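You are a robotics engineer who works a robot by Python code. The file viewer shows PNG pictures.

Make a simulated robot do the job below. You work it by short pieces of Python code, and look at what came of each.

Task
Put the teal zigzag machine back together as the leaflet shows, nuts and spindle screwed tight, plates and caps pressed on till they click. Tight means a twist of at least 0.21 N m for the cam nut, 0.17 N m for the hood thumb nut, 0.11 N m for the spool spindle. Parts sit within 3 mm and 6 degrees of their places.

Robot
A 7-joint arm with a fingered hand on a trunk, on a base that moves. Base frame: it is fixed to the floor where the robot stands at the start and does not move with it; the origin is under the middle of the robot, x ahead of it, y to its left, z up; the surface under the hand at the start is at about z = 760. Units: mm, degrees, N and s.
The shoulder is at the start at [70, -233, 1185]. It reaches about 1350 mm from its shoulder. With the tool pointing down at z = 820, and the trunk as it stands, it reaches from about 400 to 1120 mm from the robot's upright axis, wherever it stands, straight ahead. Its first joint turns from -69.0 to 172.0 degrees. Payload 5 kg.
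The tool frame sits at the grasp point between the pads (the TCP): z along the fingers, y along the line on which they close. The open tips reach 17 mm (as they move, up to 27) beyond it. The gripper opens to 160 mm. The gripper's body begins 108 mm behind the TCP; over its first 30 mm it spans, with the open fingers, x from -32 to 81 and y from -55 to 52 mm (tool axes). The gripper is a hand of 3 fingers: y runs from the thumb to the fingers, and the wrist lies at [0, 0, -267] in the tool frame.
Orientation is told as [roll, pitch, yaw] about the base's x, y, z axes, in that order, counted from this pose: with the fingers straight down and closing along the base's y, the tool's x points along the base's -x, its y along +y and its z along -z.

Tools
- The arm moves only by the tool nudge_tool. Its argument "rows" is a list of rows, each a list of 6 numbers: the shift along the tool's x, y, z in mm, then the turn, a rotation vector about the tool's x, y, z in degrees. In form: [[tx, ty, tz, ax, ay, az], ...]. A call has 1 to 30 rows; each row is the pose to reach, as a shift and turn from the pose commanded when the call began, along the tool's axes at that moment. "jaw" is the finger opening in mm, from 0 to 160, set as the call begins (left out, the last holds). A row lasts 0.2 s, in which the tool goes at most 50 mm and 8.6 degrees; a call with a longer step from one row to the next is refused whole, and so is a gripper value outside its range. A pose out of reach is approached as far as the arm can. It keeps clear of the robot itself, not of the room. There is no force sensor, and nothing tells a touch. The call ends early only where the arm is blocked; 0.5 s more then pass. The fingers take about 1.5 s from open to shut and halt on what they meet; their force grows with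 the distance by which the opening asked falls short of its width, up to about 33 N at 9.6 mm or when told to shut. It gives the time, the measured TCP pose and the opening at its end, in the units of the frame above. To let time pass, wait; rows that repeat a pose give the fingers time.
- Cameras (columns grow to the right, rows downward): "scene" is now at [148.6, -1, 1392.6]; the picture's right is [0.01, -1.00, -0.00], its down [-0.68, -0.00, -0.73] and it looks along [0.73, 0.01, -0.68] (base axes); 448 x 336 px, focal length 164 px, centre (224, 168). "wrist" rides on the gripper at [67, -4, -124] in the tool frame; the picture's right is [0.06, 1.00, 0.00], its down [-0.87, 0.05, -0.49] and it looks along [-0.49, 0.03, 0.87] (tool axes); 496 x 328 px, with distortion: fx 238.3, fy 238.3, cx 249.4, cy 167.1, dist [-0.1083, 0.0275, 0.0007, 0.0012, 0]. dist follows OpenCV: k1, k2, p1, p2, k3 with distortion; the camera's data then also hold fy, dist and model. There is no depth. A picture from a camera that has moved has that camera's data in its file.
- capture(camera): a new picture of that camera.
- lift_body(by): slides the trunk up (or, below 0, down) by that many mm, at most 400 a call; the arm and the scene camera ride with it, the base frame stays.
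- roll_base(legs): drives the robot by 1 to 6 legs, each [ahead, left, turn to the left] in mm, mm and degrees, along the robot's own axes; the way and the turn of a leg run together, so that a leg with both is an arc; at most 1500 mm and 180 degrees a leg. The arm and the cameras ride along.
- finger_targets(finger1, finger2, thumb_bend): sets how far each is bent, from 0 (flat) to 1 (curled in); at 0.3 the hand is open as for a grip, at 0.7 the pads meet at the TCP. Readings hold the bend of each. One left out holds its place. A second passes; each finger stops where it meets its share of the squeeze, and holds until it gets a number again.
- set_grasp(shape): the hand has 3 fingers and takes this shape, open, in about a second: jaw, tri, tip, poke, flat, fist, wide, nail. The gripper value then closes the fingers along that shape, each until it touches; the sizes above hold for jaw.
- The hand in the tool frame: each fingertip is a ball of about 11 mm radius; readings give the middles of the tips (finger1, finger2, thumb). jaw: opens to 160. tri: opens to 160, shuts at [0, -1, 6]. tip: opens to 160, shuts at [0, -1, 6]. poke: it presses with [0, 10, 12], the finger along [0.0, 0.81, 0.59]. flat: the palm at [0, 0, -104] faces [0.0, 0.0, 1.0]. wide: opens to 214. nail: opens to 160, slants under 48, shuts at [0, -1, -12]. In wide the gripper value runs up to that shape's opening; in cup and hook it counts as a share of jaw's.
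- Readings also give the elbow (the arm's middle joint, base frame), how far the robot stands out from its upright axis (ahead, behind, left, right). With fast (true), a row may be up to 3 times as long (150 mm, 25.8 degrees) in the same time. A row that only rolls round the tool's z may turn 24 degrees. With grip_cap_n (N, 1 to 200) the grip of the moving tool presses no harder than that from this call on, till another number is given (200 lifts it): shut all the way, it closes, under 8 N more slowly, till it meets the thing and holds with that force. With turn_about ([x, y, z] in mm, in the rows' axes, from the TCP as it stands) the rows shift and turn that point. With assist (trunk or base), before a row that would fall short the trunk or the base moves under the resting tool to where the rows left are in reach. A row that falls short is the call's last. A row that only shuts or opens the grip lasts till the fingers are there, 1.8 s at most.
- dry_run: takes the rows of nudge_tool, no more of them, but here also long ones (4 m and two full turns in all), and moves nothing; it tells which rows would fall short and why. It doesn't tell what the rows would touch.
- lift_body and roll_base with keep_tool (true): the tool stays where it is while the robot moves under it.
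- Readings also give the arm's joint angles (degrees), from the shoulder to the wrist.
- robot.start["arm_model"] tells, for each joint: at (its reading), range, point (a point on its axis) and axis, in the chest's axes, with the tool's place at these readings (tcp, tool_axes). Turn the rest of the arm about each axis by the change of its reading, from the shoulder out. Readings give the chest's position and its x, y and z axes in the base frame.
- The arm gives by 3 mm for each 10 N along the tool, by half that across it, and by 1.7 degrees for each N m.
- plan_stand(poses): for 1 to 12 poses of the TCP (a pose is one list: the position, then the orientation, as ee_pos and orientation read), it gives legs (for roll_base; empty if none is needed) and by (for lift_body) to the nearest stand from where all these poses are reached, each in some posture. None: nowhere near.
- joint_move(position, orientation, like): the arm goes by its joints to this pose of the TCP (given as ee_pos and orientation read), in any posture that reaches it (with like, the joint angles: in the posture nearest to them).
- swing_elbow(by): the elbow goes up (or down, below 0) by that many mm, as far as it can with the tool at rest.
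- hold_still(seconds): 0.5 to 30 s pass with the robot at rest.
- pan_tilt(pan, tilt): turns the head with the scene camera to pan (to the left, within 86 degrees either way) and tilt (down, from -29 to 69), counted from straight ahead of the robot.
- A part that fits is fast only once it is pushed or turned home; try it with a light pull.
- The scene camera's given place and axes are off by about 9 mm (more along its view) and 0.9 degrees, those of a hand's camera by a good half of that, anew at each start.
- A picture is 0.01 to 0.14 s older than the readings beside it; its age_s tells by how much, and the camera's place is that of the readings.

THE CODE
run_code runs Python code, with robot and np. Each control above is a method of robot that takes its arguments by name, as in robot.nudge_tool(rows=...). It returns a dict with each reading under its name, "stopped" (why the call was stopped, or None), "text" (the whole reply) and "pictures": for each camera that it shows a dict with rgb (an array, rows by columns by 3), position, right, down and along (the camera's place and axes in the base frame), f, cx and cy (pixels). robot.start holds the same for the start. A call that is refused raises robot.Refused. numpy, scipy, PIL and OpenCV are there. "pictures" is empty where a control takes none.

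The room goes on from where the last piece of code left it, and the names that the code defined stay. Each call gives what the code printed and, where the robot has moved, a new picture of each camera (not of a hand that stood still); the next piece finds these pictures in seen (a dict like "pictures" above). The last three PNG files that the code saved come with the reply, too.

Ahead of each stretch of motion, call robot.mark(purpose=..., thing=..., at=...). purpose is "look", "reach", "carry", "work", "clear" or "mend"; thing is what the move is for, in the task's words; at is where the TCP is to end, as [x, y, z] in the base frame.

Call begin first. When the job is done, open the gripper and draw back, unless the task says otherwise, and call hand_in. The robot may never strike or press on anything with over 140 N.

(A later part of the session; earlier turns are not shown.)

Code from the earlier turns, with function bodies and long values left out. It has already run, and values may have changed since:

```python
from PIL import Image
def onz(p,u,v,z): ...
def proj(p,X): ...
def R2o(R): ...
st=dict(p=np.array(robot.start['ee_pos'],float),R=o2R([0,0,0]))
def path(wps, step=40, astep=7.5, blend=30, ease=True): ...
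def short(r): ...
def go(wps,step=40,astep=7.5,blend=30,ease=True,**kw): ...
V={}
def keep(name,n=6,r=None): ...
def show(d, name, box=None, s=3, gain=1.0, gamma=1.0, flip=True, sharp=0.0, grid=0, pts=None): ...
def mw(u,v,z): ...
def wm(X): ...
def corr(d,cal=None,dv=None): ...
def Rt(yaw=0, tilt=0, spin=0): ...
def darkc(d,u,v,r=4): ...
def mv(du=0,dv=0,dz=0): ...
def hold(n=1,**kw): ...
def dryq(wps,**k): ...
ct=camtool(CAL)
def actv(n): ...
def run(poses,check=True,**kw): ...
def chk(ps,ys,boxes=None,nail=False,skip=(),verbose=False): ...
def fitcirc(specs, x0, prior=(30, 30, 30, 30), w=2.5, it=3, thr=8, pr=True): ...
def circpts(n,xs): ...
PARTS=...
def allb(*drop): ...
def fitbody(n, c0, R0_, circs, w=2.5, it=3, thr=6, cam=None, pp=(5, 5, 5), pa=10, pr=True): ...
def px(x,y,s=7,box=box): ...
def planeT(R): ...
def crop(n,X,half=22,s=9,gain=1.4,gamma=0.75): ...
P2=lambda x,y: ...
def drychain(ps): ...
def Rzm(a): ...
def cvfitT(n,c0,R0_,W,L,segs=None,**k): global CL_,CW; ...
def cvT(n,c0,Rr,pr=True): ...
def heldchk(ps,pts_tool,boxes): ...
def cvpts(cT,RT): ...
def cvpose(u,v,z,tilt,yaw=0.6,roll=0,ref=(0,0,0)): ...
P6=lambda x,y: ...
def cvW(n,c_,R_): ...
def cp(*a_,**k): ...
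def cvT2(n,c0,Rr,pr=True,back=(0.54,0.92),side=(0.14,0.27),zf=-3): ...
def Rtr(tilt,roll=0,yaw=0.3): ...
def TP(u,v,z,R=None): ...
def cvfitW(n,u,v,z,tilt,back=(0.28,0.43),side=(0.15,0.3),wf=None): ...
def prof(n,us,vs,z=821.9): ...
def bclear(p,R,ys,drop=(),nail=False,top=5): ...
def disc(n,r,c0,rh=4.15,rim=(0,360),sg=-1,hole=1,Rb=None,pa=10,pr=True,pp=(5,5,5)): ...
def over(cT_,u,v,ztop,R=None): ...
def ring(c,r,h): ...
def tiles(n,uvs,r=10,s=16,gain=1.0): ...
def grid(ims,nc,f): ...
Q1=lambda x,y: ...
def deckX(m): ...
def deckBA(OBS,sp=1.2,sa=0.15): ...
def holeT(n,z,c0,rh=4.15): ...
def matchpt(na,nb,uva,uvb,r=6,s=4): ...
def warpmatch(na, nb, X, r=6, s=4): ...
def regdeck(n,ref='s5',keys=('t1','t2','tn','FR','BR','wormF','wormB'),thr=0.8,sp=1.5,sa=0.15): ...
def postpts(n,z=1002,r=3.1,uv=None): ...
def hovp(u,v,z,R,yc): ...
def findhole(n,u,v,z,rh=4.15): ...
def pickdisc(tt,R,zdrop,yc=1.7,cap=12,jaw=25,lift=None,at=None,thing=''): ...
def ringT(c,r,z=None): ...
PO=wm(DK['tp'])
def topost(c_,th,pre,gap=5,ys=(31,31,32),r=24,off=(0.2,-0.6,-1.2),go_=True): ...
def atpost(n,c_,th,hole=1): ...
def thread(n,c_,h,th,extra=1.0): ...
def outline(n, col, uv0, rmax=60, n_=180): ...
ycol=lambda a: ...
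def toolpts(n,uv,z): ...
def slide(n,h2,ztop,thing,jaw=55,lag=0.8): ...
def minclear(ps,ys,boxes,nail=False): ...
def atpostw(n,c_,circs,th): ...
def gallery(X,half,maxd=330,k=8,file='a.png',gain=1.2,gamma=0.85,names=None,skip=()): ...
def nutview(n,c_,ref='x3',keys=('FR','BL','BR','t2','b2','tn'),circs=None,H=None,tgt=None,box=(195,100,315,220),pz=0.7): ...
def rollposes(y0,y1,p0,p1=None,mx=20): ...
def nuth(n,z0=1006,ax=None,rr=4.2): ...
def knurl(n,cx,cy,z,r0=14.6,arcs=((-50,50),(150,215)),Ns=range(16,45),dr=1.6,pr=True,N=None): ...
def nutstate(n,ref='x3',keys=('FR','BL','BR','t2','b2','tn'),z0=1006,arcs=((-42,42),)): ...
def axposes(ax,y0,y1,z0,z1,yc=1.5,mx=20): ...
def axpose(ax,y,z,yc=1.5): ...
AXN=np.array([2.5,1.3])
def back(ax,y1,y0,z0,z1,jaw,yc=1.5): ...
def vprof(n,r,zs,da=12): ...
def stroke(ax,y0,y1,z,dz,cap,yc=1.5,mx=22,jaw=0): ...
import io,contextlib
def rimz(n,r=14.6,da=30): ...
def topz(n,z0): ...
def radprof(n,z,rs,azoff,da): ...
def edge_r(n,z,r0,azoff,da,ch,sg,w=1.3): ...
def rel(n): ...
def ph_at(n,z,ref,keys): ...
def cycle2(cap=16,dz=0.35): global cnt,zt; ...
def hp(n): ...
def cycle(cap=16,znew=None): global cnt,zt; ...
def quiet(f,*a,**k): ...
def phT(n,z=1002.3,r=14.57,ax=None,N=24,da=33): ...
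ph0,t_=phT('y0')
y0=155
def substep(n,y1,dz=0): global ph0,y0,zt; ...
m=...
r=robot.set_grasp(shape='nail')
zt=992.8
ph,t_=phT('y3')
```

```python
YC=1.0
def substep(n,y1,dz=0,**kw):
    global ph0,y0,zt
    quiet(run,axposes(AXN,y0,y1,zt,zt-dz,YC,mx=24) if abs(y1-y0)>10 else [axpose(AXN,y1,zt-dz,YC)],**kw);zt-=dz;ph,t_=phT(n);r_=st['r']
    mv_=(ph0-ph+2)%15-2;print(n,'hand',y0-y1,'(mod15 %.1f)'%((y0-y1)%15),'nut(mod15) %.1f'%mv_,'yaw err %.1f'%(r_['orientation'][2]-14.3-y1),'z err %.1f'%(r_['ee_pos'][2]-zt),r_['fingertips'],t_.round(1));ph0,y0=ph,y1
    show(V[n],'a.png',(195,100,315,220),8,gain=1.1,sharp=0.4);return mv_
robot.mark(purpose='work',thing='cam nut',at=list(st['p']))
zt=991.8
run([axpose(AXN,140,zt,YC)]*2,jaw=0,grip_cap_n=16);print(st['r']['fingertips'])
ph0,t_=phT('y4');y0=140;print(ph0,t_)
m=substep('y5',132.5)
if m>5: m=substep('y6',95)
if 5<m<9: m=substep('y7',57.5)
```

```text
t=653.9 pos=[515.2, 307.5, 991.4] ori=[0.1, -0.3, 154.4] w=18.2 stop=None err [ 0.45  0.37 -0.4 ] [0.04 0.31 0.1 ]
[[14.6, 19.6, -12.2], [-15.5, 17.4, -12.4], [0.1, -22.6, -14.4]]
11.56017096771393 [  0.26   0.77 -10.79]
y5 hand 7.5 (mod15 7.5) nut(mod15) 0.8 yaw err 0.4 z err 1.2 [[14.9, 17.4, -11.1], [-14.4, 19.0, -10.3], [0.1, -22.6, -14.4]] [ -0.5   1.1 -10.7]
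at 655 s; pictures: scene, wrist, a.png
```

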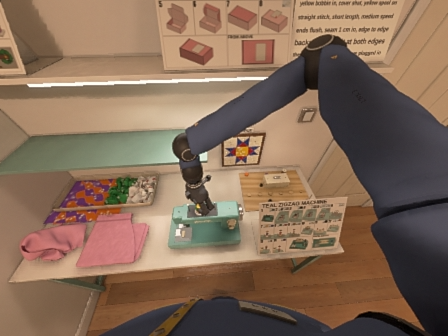

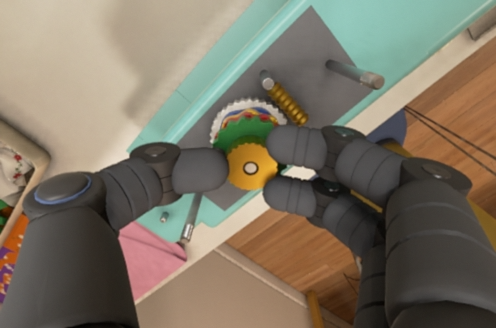

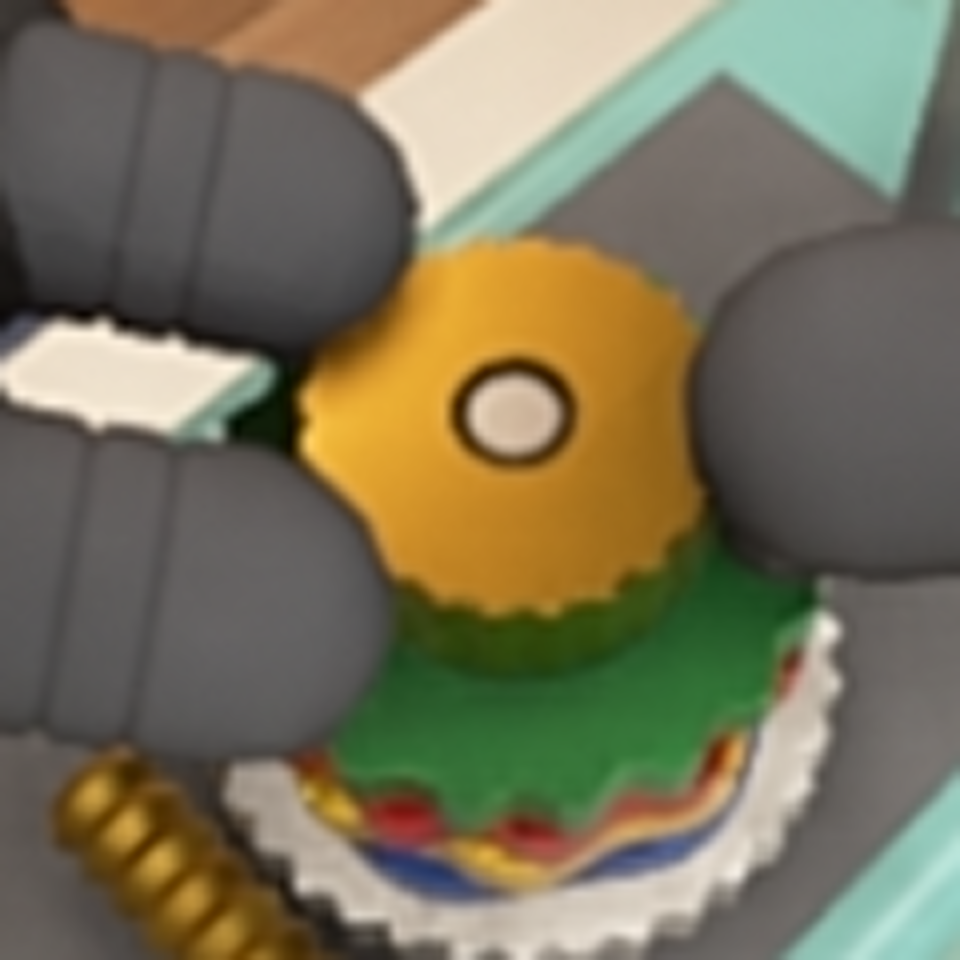

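```python
m=substep('y6',125,jaw=0,grip_cap_n=27)
m=substep('y7',117.5)
for n in ('y3','y4','y5','y6','y7'):
    quiet(regdeck,n,ref='x3',keys=('FR','BL','BR','t2','b2','tn','wormB','wormF'),thr=0.7);p,R=actv(n)
    y=fitcirc({n:(0,360,0)},[PO[0],PO[1],1002.3,3.6],prior=(3,3,0.001,0.5),pr=False,w=3)
    print(n,'cam yaw err %.2f'%(R2o(R)[2]-R2o(V[n]['cmd'][1])[2]),'meas %.2f'%(R2o(V[n]['meas'][1])[2]-R2o(V[n]['cmd'][1])[2]),'ph %.2f'%(knurl(n,y[0],y[1],1002.3,arcs=((-33,33),),N=24,pr=False)%15),wm(p).round(1),V[n]['q'][6])
```

```text
y6 hand 7.5 (mod15 7.5) nut(mod15) -0.5 yaw err 0.5 z err 0.1 [[15.4, 16.8, -11.4], [-14.4, 19.0, -10.3], [0.0, -22.0, -14.0]] [ -1.5   1.2 -10.9]
y7 hand 7.5 (mod15 7.5) nut(mod15) 0.3 yaw err 0.1 z err 1.1 [[15.4, 15.0, -12.0], [-15.1, 20.5, -10.9], [-0.2, -22.7, -14.0]] [ -3.    0.9 -10.3]
y3 cam yaw err 0.13 meas 0.10 ph 11.55 [  1.9   2.8 992.3] -36.5
y4 cam yaw err 0.18 meas 0.10 ph 11.58 [  1.8   2.7 991.2] -36.5
y5 cam yaw err 0.24 meas 0.40 ph 10.77 [  2.3   4.1 992.2] -29.2
y6 cam yaw err 0.55 meas 0.50 ph 11.28 [  3.4   4.9 992.1] -22.2
y7 cam yaw err -0.02 meas 0.10 ph 10.93 [  4.9   5.  992.6] -14.6
at 656 s; pictures: scene, wrist, a.png
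```

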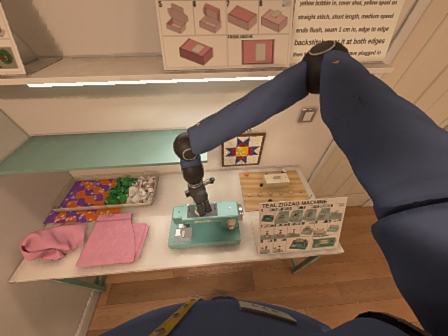

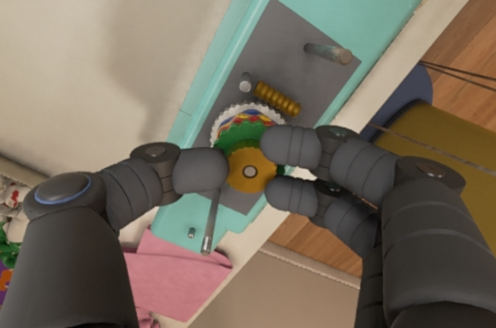

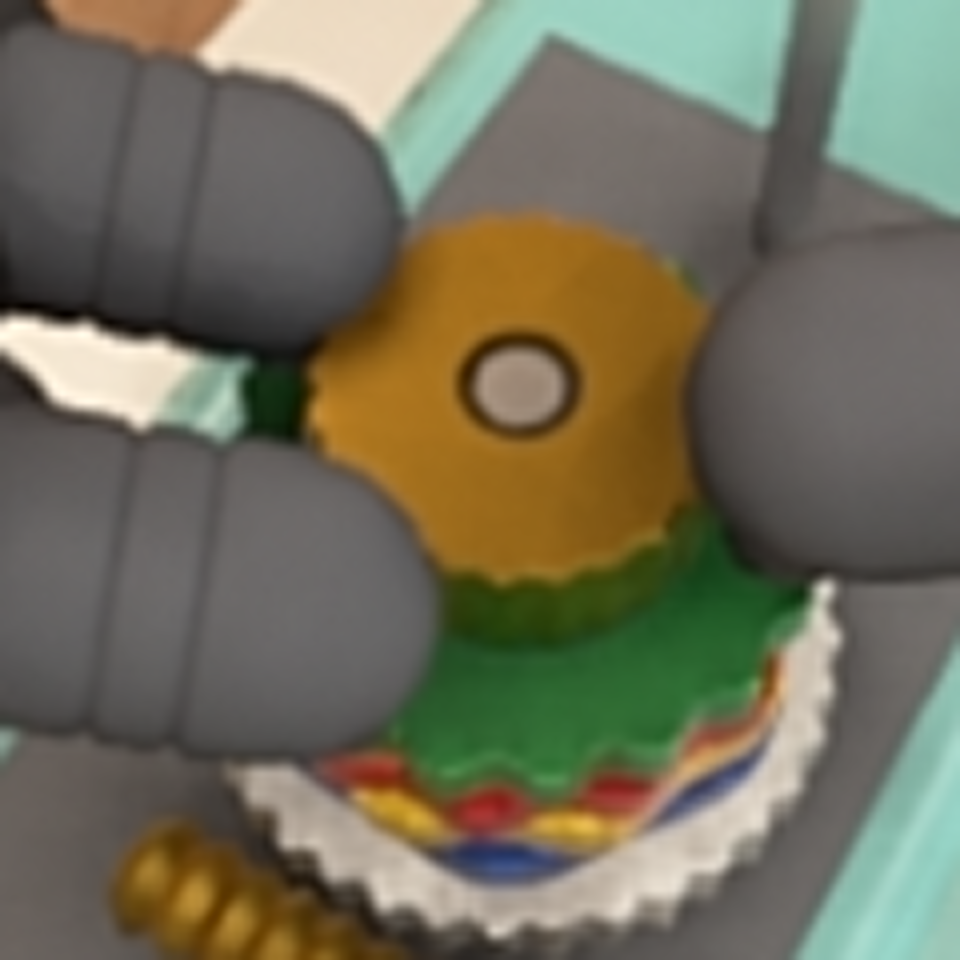

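```python
robot.mark(purpose='clear',thing='cam nut',at=list(st['p']+[0,0,70]))
hold(1,jaw=34)
ph,t_=phT('y8');print('phase after release',ph,t_)
show(V['y8'],'b.png',(195,100,315,220),8,gain=1.1,sharp=0.4)
H_={}
for n,g in (('w1',(554,277)),('w5',(554,277)),('u1',(554,277)),('u2',(554,277)),('x1',(554,277)),('u11',(432.4,276.8)),('u12',(432.4,276.8)),('t1',(432.4,276.8))):
    try:
        uv=proj(corr(V[n]),mw(*g,821.5))[0];uv=darkc(V[n],*uv,r=6);q=wm(onz(corr(V[n]),*uv,821.5));print(n,end=' ');H_[n]=fitcirc({n:(0,360,0)},[q[0],q[1],821.5,3.6],prior=(3,3,0.001,1))
    except Exception as e: print(n,e)
ims=[crop('u1',mw(494,277,830),45,gain=1.2,gamma=0.9),crop('u11',mw(494,277,830),45,gain=1.2,gamma=0.9),crop('t1',mw(432.4,276.8,821),14,gain=1.3),crop('w1',mw(554,277,821),14,gain=1.3)]
Image.fromarray(np.hstack(ims)).save('a.png')
```

```text
t=657.3 pos=[516.2, 306.8, 990.4] ori=[-0.3, 0.0, 131.5] w=35.3 stop=None err [ 1.14 -0.09 -1.4 ] [ 0.2  -0.22 -0.3 ]
phase after release 11.614830949382199 [  0.04   0.87 -10.85]
w1 circle [556.94 280.64 821.5    3.82] D=7.6 n [72] rms px 0.04
w5 circle [556.51 280.76 821.5    3.8 ] D=7.6 n [72] rms px 0.10
u1 circle [553.76 281.99 821.5    3.84] D=7.7 n [72] rms px 0.10
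u2 circle [553.91 280.21 821.5    3.91] D=7.8 n [69] rms px 0.21
x1 circle [554.69 279.8  821.5    3.88] D=7.8 n [51] rms px 0.40
u11 circle [432.26 278.43 821.5    3.84] D=7.7 n [72] rms px 0.08
u12 circle [431.35 278.58 821.5    3.79] D=7.6 n [72] rms px 0.11
t1 circle [432.41 278.61 821.5    4.02] D=8.0 n [72] rms px 0.11
at 657 s; pictures: scene, wrist, b.png, a.png
```

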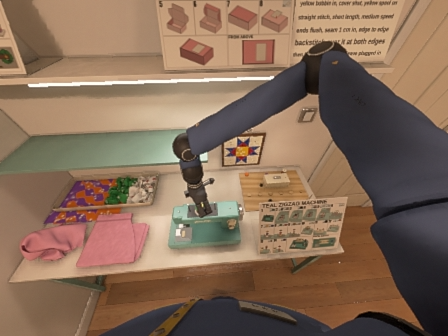

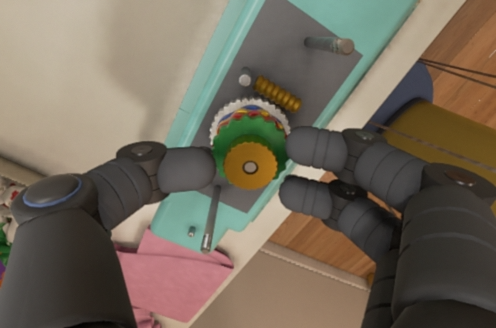

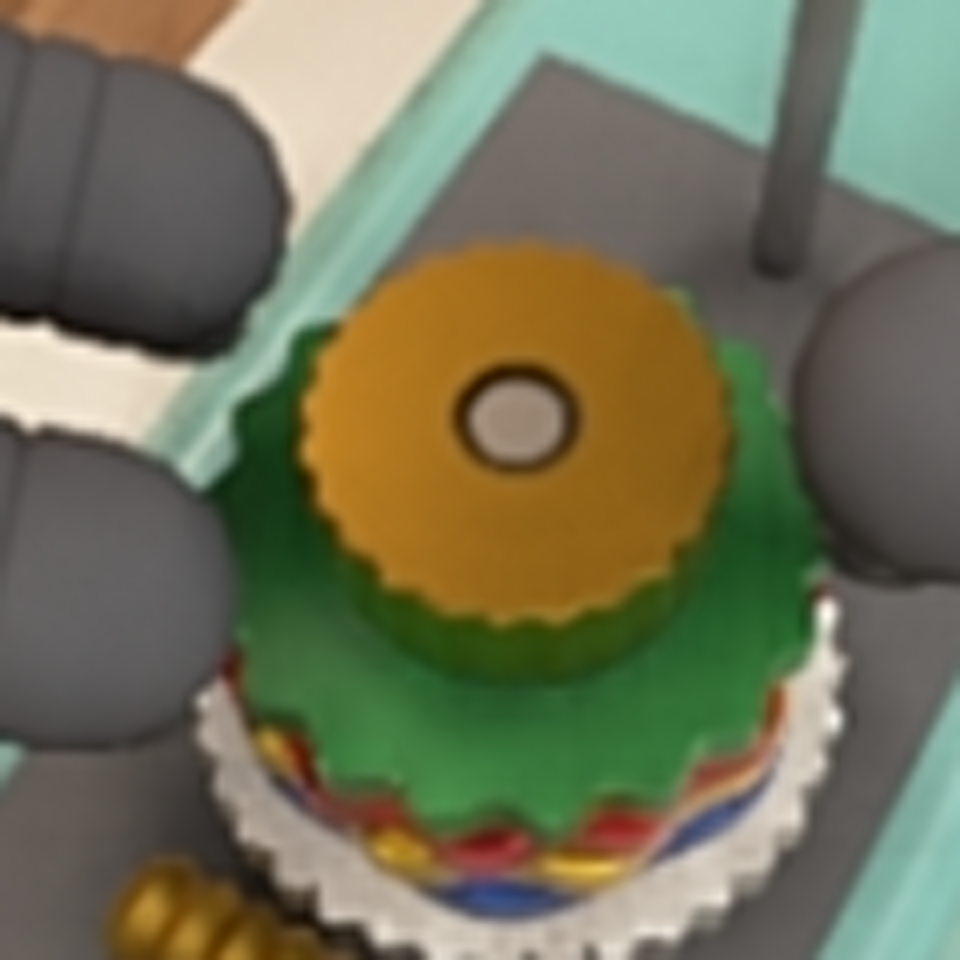

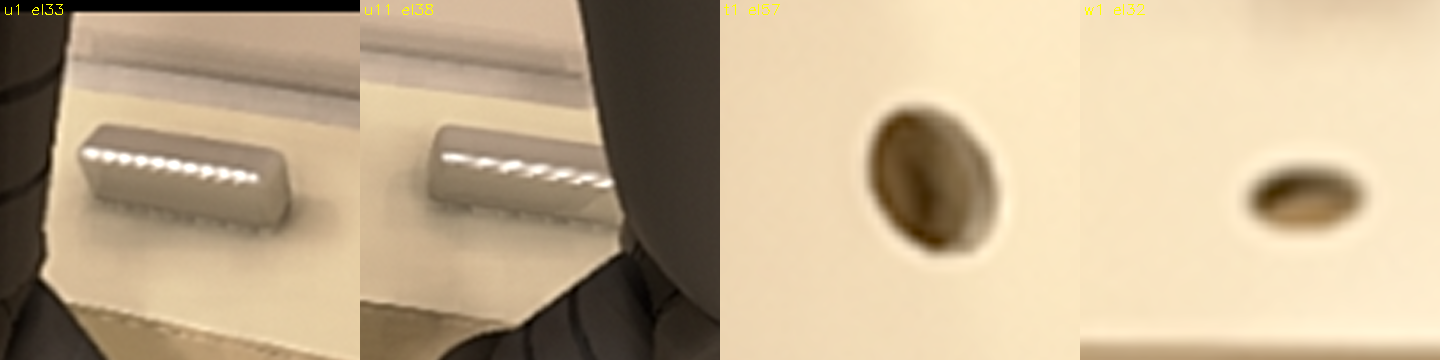

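```python
PARTS['stack']=((-22,-22,956),(26,26,1003))
Rh=Rt(91.1,0);g0=hovp(493.2,279.7,811.5,Rh,-0.5);hv=g0+[0,0,52]
up=(st['p']+[0,0,66],Rt(108,0))
ps=path([(st['p']+[0,0,30],Rt(116,0)),up],step=35);chk(ps,(28,28,30),allb('stack','post'),nail=True)
run(ps)
robot.mark(purpose='reach',thing='hood',at=list(g0))
r=robot.set_grasp(shape='jaw');print(short(r))
wps=[(mw(105,50,1066),Rt(103,0)),(mw(330,190,1010),Rt(95,0)),(hv+mv(-14,-8,55),Rh),(hv,Rh)]
ps=path(wps,step=45,astep=7.5,blend=45);chk(ps,(58,58,60),allb());chk(ps[:6],(91,91,92),allb())
print(bclear(g0,Rh,(58,58,60)))
assert minclear(ps,(58,58,60),allb())>12
run(ps,jaw=94,grip_cap_n=18);print(st['r']['fingertips'],st['r']['joint angles'])
keep('z1');V['z1']['dv']=np.zeros(6)
show(V['z1'],'a.png',None,2.5)
```

```text
3 rows [(29.5, 'stud1', 'th0', 0), (32.8, 'stud2', 'f10', 0), (38.3, 'pin', 'f10', 0), (43.7, 'worm', 'f10', 0), (53.7, 'arm', 'th0', 0), (73.1, 'head', 'th0', 0), (89.0, 'col', 'f11', 0)]
t=658.4 pos=[513.2, 308.4, 1057.4] ori=[-0.2, 0.0, 122.1] w=34.9 stop=None err [-1.86  1.51 -0.4 ] [ 0.11 -0.17 -0.2 ]
t=659.3 pos=[513.7, 308.7, 1057.4] ori=[-0.1, 0.0, 122.1] w=153.9 stop=None
16 rows [(29.7, 'hood', 'f10', 15), (31.3, 'stud2', 'f20', 2), (40.0, 'handle', 'f10', 15), (46.0, 'stack', 'f20', 0), (53.5, 'sp', 'f20', 4), (59.0, 'post', 'f20', 0), (59.1, 'spool', 'th0', 15)]
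6 rows [(52.3, 'sp', 'f20', 4), (52.4, 'stud2', 'f20', 2), (54.3, 'leaflet', 'f10', 5), (58.6, 'shelf', 'th1', 2), (64.8, 'wheel', 'f20', 5), (66.7, 'stack', 'f20', 0), (69.8, 'arm', 'f20', 5)]
[(8.3, 'hood', 'f10'), (22.6, 'ped2', 'f10'), (35.5, 'ped4', 'f20'), (38.7, 'handle', 'f10'), (48.9, 'spool', 'th0')]
t=663.2 pos=[903.7, -101.1, 863.8] ori=[-0.1, 0.1, 105.3] w=94.5 stop=None err [-1.11 -0.46  0.3 ] [-0.07 -0.12 -0.1 ]
[[14.6, 58.0, 6.9], [-14.9, 56.9, 6.1], [0.1, -59.2, 4.9]] [89.0, 35.8, -124.8, 77.7, -55.2, 5.9, -51.3]
at 663 s; pictures: scene, wrist, a.png
```

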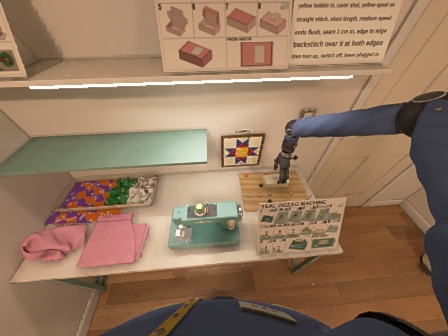

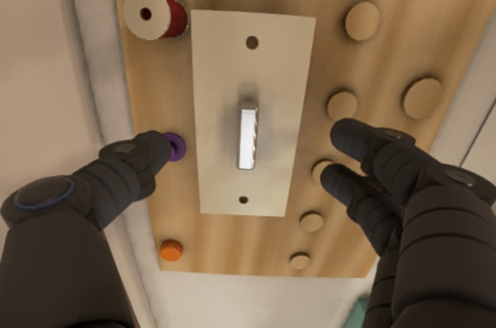

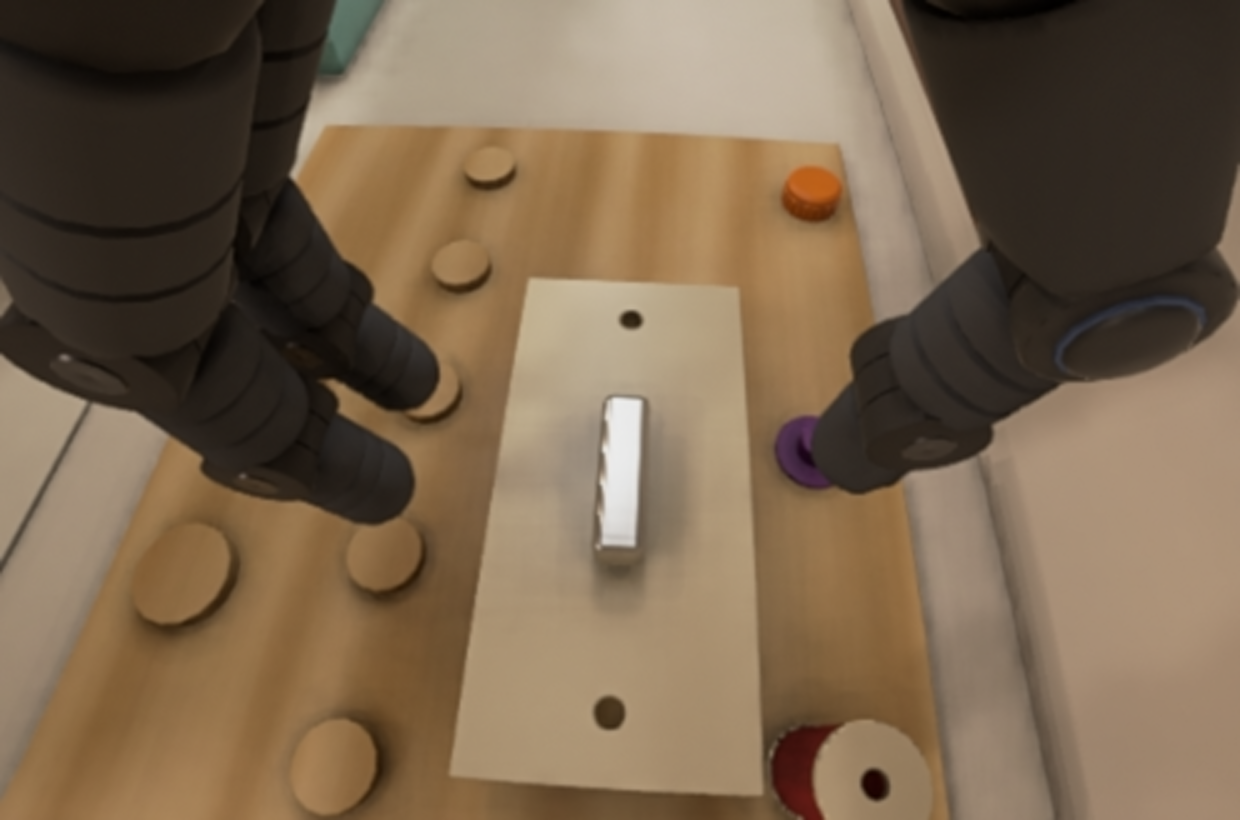

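```python
n='z1';d=corr(V[n]);p,R=actv(n);Hs=[]
for (x,y) in ((631,320),(609,712)):
    g=wm(onz(d,*P2(x,y),821.5));f=fitcirc({n:(0,360,0)},[g[0],g[1],821.5,3.85],prior=(3,3,0.001,0.5));Hs.append(f[:3]);print(R.T@(mw(*f[:3])-p))
print('spacing',np.linalg.norm(Hs[1]-Hs[0]),'yaw',np.degrees(np.arctan2(*(Hs[1]-Hs[0])[1::-1])))
for (x,y) in ((528,278),(738,287),(451,775),(763,796)):
    g=onz(d,*P2(x,y),821.5);print(wm(g).round(1),(R.T@(g-p)).round(1))
for (x,y) in ((607,397),(646,397),(596,547),(642,549)):
    g=onz(d,*P2(x,y),837);print('handle',wm(g).round(1))
print('spool',wm(onz(d,*P2(875,785),821)),'orange',wm(onz(d,*P2(812,184),780)))
```

```text
circle [432.92 278.2  821.5    3.84] D=7.7 n [72] rms px 0.10
[-62.28  -1.23  41.74]
circle [554.82 280.43 821.5    3.94] D=7.9 n [72] rms px 0.08
[59.64 -1.22 42.07]
spacing 121.92177452418213 yaw 1.0476319708927073
[416.9 240.1 821.5] [-79.   36.6  41.7]
[415.5 315.7 821.5] [-79.  -39.   41.7]
[572.3 243.3 821.5] [76.4 36.2 42.1]
[571.3 318.7 821.5] [ 76.8 -39.2  42.2]
handle [473.  273.5 837. ]
handle [472.2 284.7 837. ]
handle [516.9 274.2 837. ]
handle [516.6 285.9 837. ]
spool [567.9  346.55 821.  ] orange [306.57 365.31 780.  ]
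at 663 s; pictures: none, as the robot has not moved
```

```python
tg=st['p']+Rh@np.array([-1.3,-0.7,0]);tg[2]=810.5
go([(tg+[0,0,25],Rh),(tg,Rh)],step=22)
hold(1,jaw=55,grip_cap_n=18);print(st['r']['fingertips'])
robot.mark(purpose='carry',thing='hood',at=list(mw(11,2.5,1000)))
run([(tg+[0,0,z],Rh) for z in (4,14,30)]);print(st['r']['fingertips'])
def hoodT(n,z0,guess=((-61,-0.5),(61,-0.5))):
    # holes and corners of the held hood in the tool frame
    out=[]
    for g in guess:
        c_,_,_=fitbody(n,np.array([g[0],g[1],z0],float),planeT(actv(n)[1]),[(3.87,0,0,360,0)],pp=(4,4,0.01),pa=0.01,pr=False,w=4);out.append(c_)
    return np.array(out)
keep('z2');V['z2']['dv']=np.zeros(6);HT=hoodT('z2',-9.5);print(HT,np.linalg.norm(HT[1]-HT[0]))
show(V['z2'],'a.png',None,2.5,pts=proj(ct,np.r_[ring(HT[0],3.87,0),ring(HT[1],3.87,0)]))
```

```text
t=664.8 pos=[905.8, -99.5, 810.3] ori=[-0.1, 0.1, 105.3] w=94.5 stop=None err [ 0.66 -0.3  -0.2 ] [-0.07 -0.12 -0.1 ]
t=666.0 pos=[905.6, -99.5, 810.4] ori=[-0.1, 0.1, 105.3] w=70.3 stop=None err [ 0.46 -0.3  -0.1 ] [-0.07 -0.12 -0.1 ]
[[14.5, 45.5, 5.7], [-14.2, 45.9, 6.2], [-0.2, -46.9, 3.9]]
t=667.1 pos=[904.8, -101.2, 840.4] ori=[-0.2, 0.1, 105.3] w=70.4 stop=None err [-0.34 -2.   -0.1 ] [-0.04 -0.22 -0.1 ]
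[[14.5, 45.5, 5.7], [-14.2, 45.9, 6.2], [-0.2, -46.9, 3.9]]
[[-62.33   0.31  -9.51]
 [ 61.33   0.54  -9.5 ]] 123.6538921999035
at 667 s; pictures: scene, wrist, a.png
```

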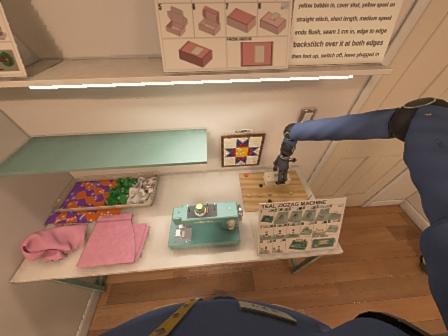

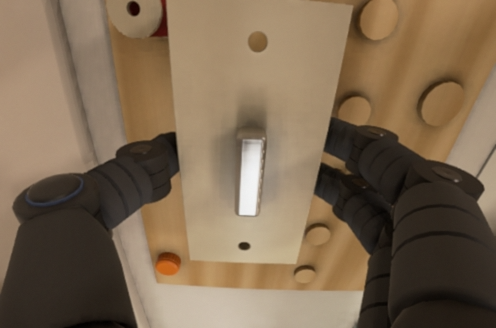

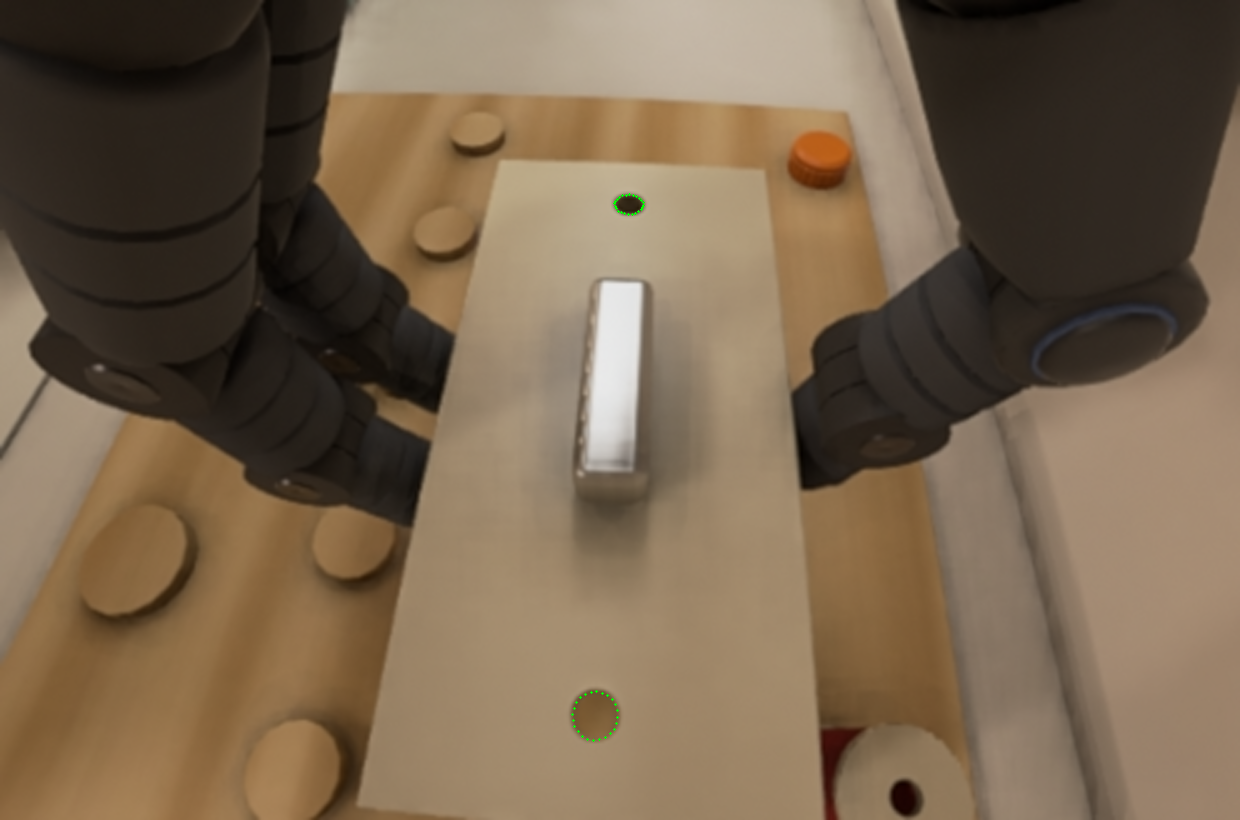

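```python
HT=hoodT('z2',-11.2);print(HT,np.linalg.norm(HT[1]-HT[0]))
S1_=np.array([-49.85,2.23]);S2_=np.array([71.9,2.9])
hyaw=90+np.degrees(np.arctan2(*(S2_-S1_)[::-1]))+np.degrees(np.arctan2(HT[1][1]-HT[0][1],HT[1][0]-HT[0][0]));print(hyaw)
Rh2=Rt(hyaw,0);hc=HT.mean(0);sc_=(S1_+S2_)/2
hoodpts=np.array([[hc[0]+x,hc[1]+y,hc[2]+z] for x in np.linspace(-78,78,27) for y in (-37.8,37.8) for z in (0,27,54)]+[[hc[0]+x,hc[1]+y,hc[2]+z] for x in (-78,78) for y in np.linspace(-37,37,13) for z in (0,27,54)])
hv=over(hc,sc_[0]+0.3,sc_[1]-0.5,1020.6+3+7,Rh2)
PARTS.pop('hood');PARTS.pop('handle')
wps=[(mw(488,272,905),Rh),(mw(300,150,1076),Rh2),(mw(75,22,1086),Rh2),(np.r_[hv[0][:2],1082],Rh2)]
ps=path(wps,step=40,astep=7,blend=36)
sv=st['p'].copy();st['p']=ps[-1][0];ps+=[(np.r_[hv[0][:2],z],Rh2) for z in (1068,1048,1030,hv[0][2])];st['p']=sv
chk(ps,(46,46,47),allb());heldchk(ps,hoodpts,allb());print(dryq(wps),wm(hv[0]))
```

```text
[[-60.44   0.28 -11.2 ]
 [ 61.32   0.49 -11.2 ]] 121.76058240550324
90.4148609072702
22 rows [(13.4, 'stack', 'f10', 21), (25.3, 'pin', 'th0', 21), (29.2, 'post', 'th0', 21), (43.7, 'worm', 'f10', 21), (45.8, 'arm', 'th0', 21), (47.1, 'stud2', 'f20', 14), (49.1, 'stud1', 'f20', 20)]
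held [(12.0, 'pin', 20), (12.7, 'stud1', 21), (13.3, 'stud2', 19), (13.6, 'stack', 20), (15.8, 'spool', 0), (20.6, 'arm', 21)]
ok [  10.88    2.45 1019.4 ]
at 667 s; pictures: scene, wrist
```

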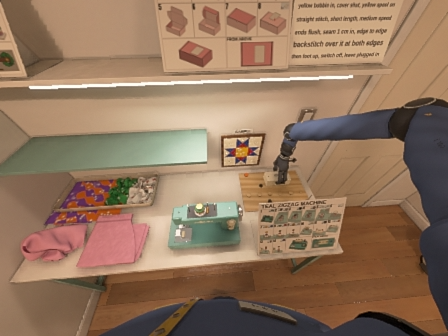

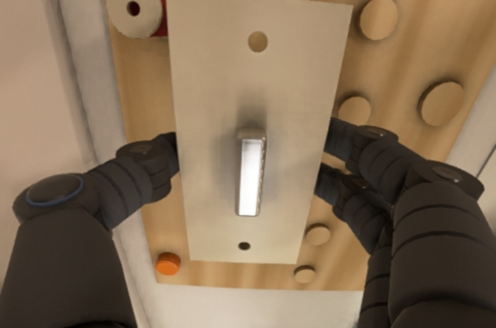

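```python
run(ps);print(st['r']['fingertips'])
keep('z3');V['z3']['dv']=np.zeros(6);HT3=hoodT('z3',-11.2,guess=HT[:,:2]);print(HT3)
p,R=actv('z3');print([wm(p+R@h_).round(2) for h_ in HT3])
show(V['z3'],'a.png',None,2.5)
show(V['z3'],'b.png',(235,20,280,65),18,gain=1.3,sharp=0.4,pts=circpts('z3',[(71.9,2.9,1020.6,3)])[::2])
```

```text
t=671.9 pos=[520.0, 300.1, 1019.7] ori=[0.1, 0.3, 104.8] w=70.2 stop=None err [2.5  1.71 0.3 ] [-0.32  0.02  0.08]
[[14.5, 45.5, 5.7], [-14.2, 45.9, 6.2], [-0.2, -46.9, 3.9]]
[[-60.41   0.15 -11.2 ]
 [ 61.21   0.31 -11.2 ]]
[array([ -49.01,    3.86, 1030.55]), array([  72.61,    4.73, 1031.06])]
at 672 s; pictures: scene, wrist, a.png, b.png
```

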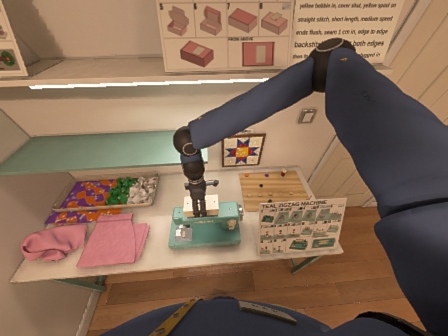

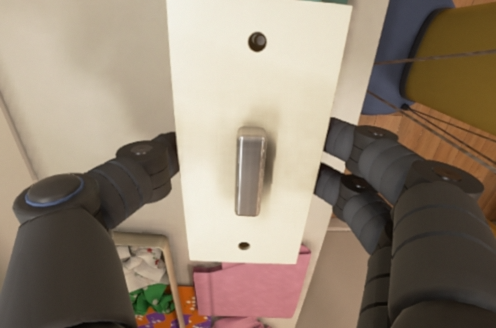

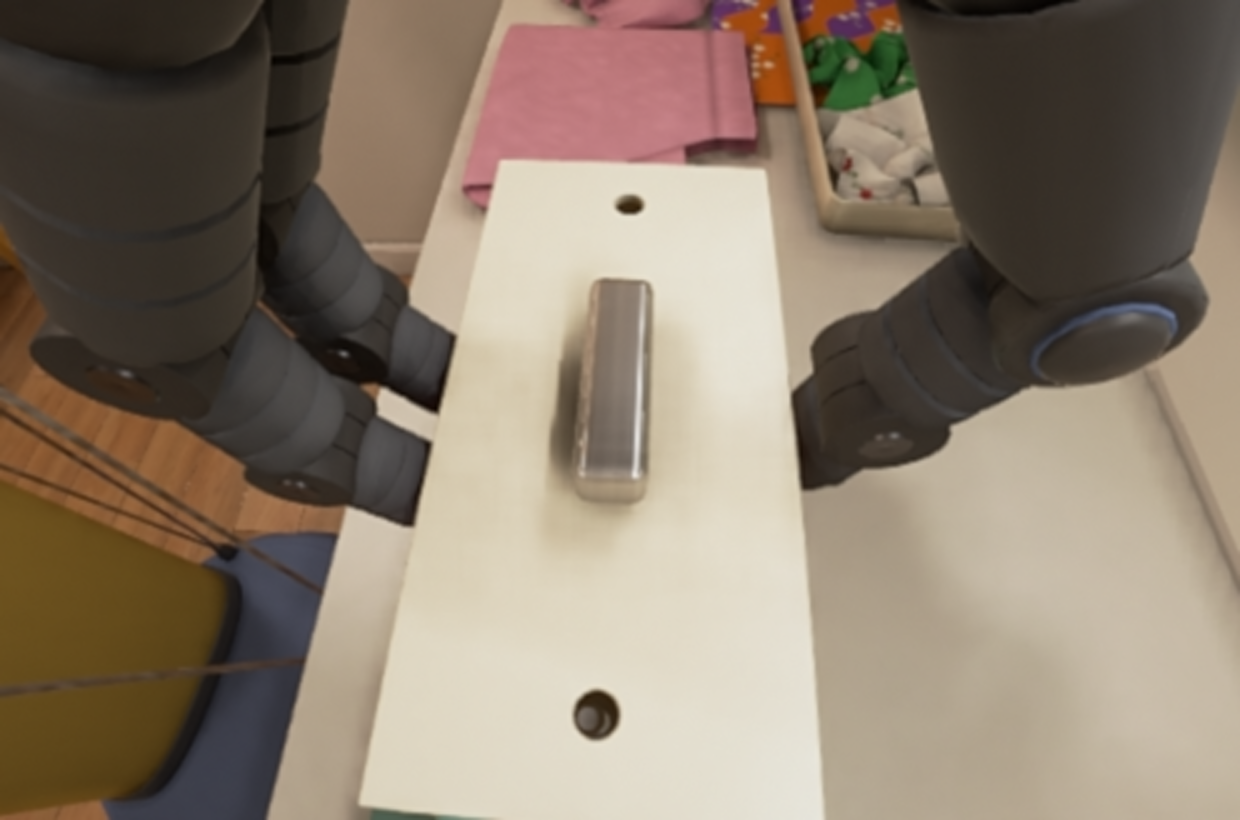

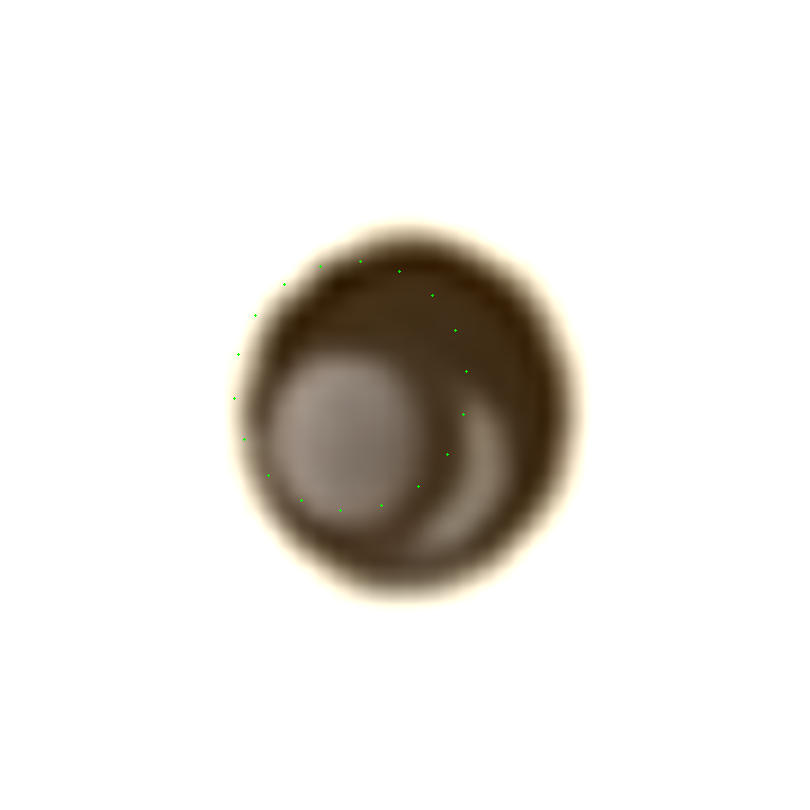

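```python
def studoff(n,uvs,hole,z=1020.6):
    p,R=actv(n);g=onz(corr(V[n]),*uvs,z);h=p+R@hole;o=wm(g)-wm(h);print('stud',wm(g).round(2),'hole',wm(h).round(2),'stud-hole',o.round(2));return o
uvs=px(347,437,18,(235,20,280,65));print(uvs)
o=studoff('z3',uvs,HT3[1])
```

```text
[260.19  40.19]
stud [  73.16    2.92 1020.6 ] hole [  72.61    4.73 1031.06] stud-hole [  0.55  -1.81 -10.46]
at 672 s; pictures: none, as the robot has not moved
```

```python
p1=st['p']+mv(0.55,-1.7,0)
run([(p1+[0,0,-z],Rh2) for z in (2.2,5)])
keep('z4');V['z4']['dv']=np.zeros(6);HT4=hoodT('z4',-11.2,guess=HT[:,:2]);print(HT4)
p,R=actv('z4');print([wm(p+R@h_).round(2) for h_ in HT4])
show(V['z4'],'b.png',(235,20,280,65),18,gain=1.3,sharp=0.4,pts=proj(ct,ring(HT4[1]+[0,0,1030-4.5-1020.6],3,0)))
```

```text
t=672.9 pos=[518.4, 298.3, 1015.2] ori=[0.0, 0.3, 104.8] w=70.2 stop=None err [2.41 0.86 0.8 ] [-0.29 -0.08  0.09]
[[-60.42   0.16 -11.2 ]
 [ 61.2    0.27 -11.2 ]]
[array([ -48.76,    2.76, 1024.9 ]), array([  72.85,    3.75, 1025.47])]
at 673 s; pictures: scene, wrist, b.png
```

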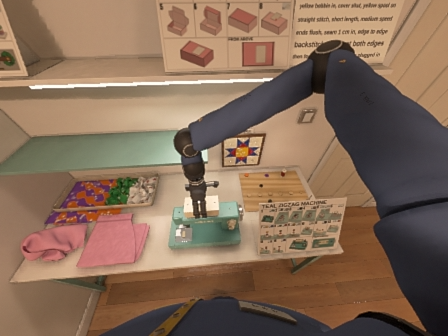

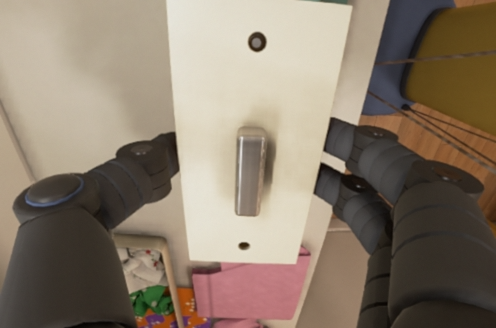

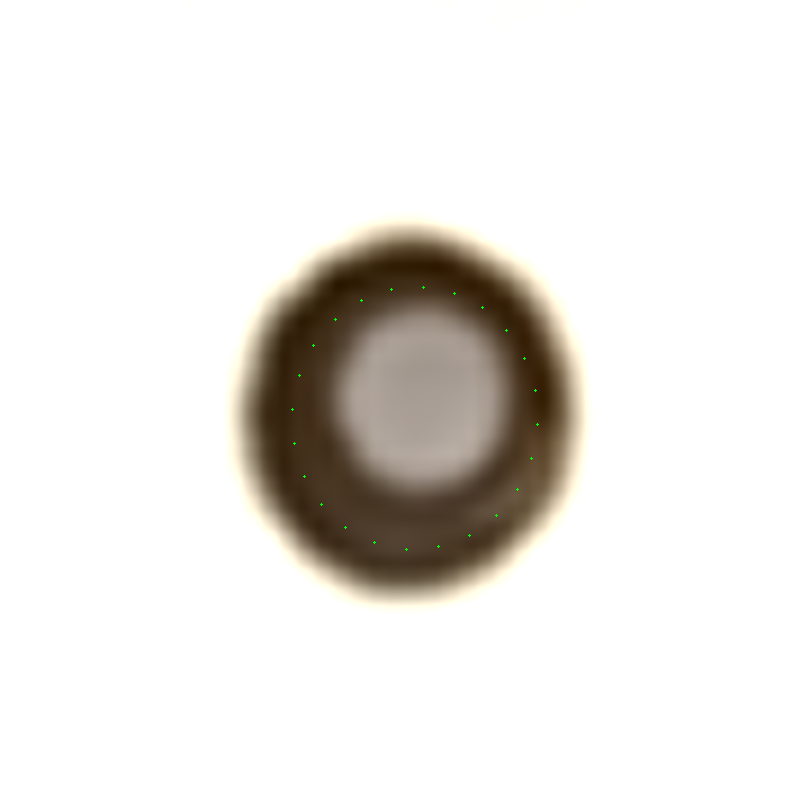

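```python
p1=st['p']+mv(-0.3,0.2,0)
run([(p1+[0,0,-z],Rh2) for z in (2.5,5,8)]);print(st['r']['fingertips'])
keep('z5');V['z5']['dv']=np.zeros(6)
show(V['z5'],'t.png',(235,20,280,65),14,gain=1.1,sharp=0.4);a_=np.array(Image.open('t.png'));show(V['z5'],'t.png',(222,224,267,269),14,gain=1.1,sharp=0.4);b_=np.array(Image.open('t.png'))
Image.fromarray(np.hstack([a_,b_])).save('t.png')
```

```text
t=673.9 pos=[517.1, 298.9, 1006.7] ori=[0.1, 0.3, 104.8] w=70.2 stop=None err [0.99 1.12 0.3 ] [-0.32  0.02  0.08]
[[14.5, 45.5, 5.7], [-14.2, 45.9, 6.2], [-0.2, -46.9, 3.9]]
at 674 s; pictures: scene, wrist, t.png
```

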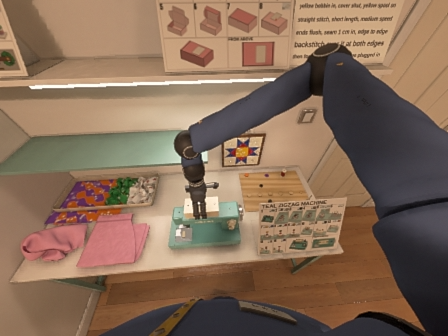

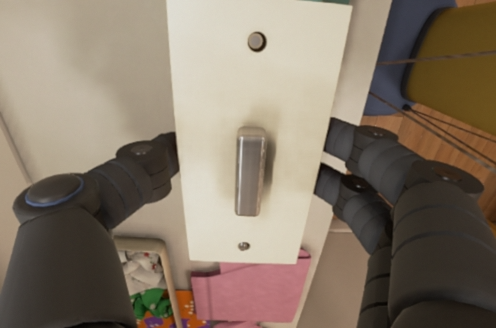

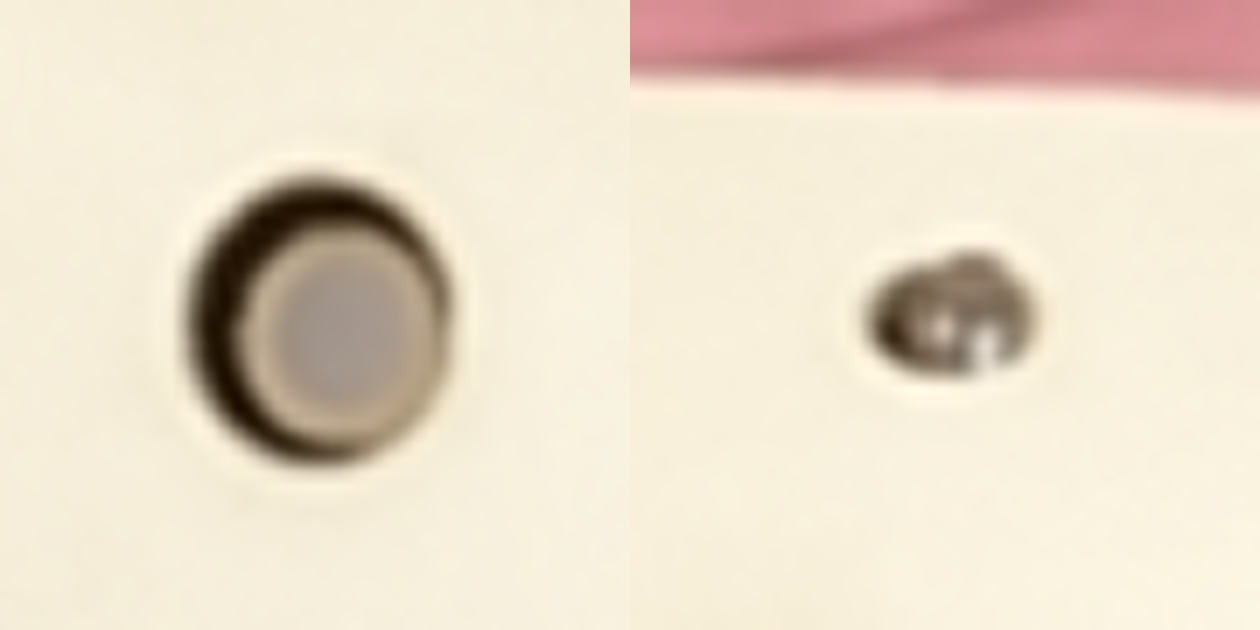

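```python
p1=st['p']+mv(0.3,0.4,0)
run([(p1+[0,0,-z],Rh2) for z in (3.5,7,9.3)]);print(st['r']['fingertips']);keep('z6')
robot.mark(purpose='clear',thing='hood',at=list(st['p']+[0,0,60]))
hold(1,jaw=90);keep('z7');V['z7']['dv']=np.zeros(6)
p,R=actv('z7');print(wm(p))
show(V['z7'],'a.png',None,2.5)
ims=[]
for n in ('z6','z7'):
    for bx in ((232,17,282,67),(219,221,269,271)):
        show(V[n],'t.png',bx,7,gain=1.0,sharp=0.4);ims.append(np.array(Image.open('t.png')))
Image.fromarray(np.hstack(ims)).save('t.png')
```

```text
t=674.9 pos=[516.7, 299.5, 998.1] ori=[0.0, 0.3, 104.8] w=70.1 stop=None err [0.13 1.91 1.  ] [-0.29 -0.08  0.09]
[[14.5, 45.5, 5.7], [-14.2, 45.9, 6.2], [-0.2, -46.9, 3.9]]
t=676.1 pos=[515.2, 298.6, 996.2] ori=[0.0, 0.3, 104.8] w=88.2 stop=None err [-1.37  1.01 -0.9 ] [-0.29 -0.08  0.09]
[ 11.11   2.86 997.53]
at 676 s; pictures: scene, wrist, a.png, t.png
```

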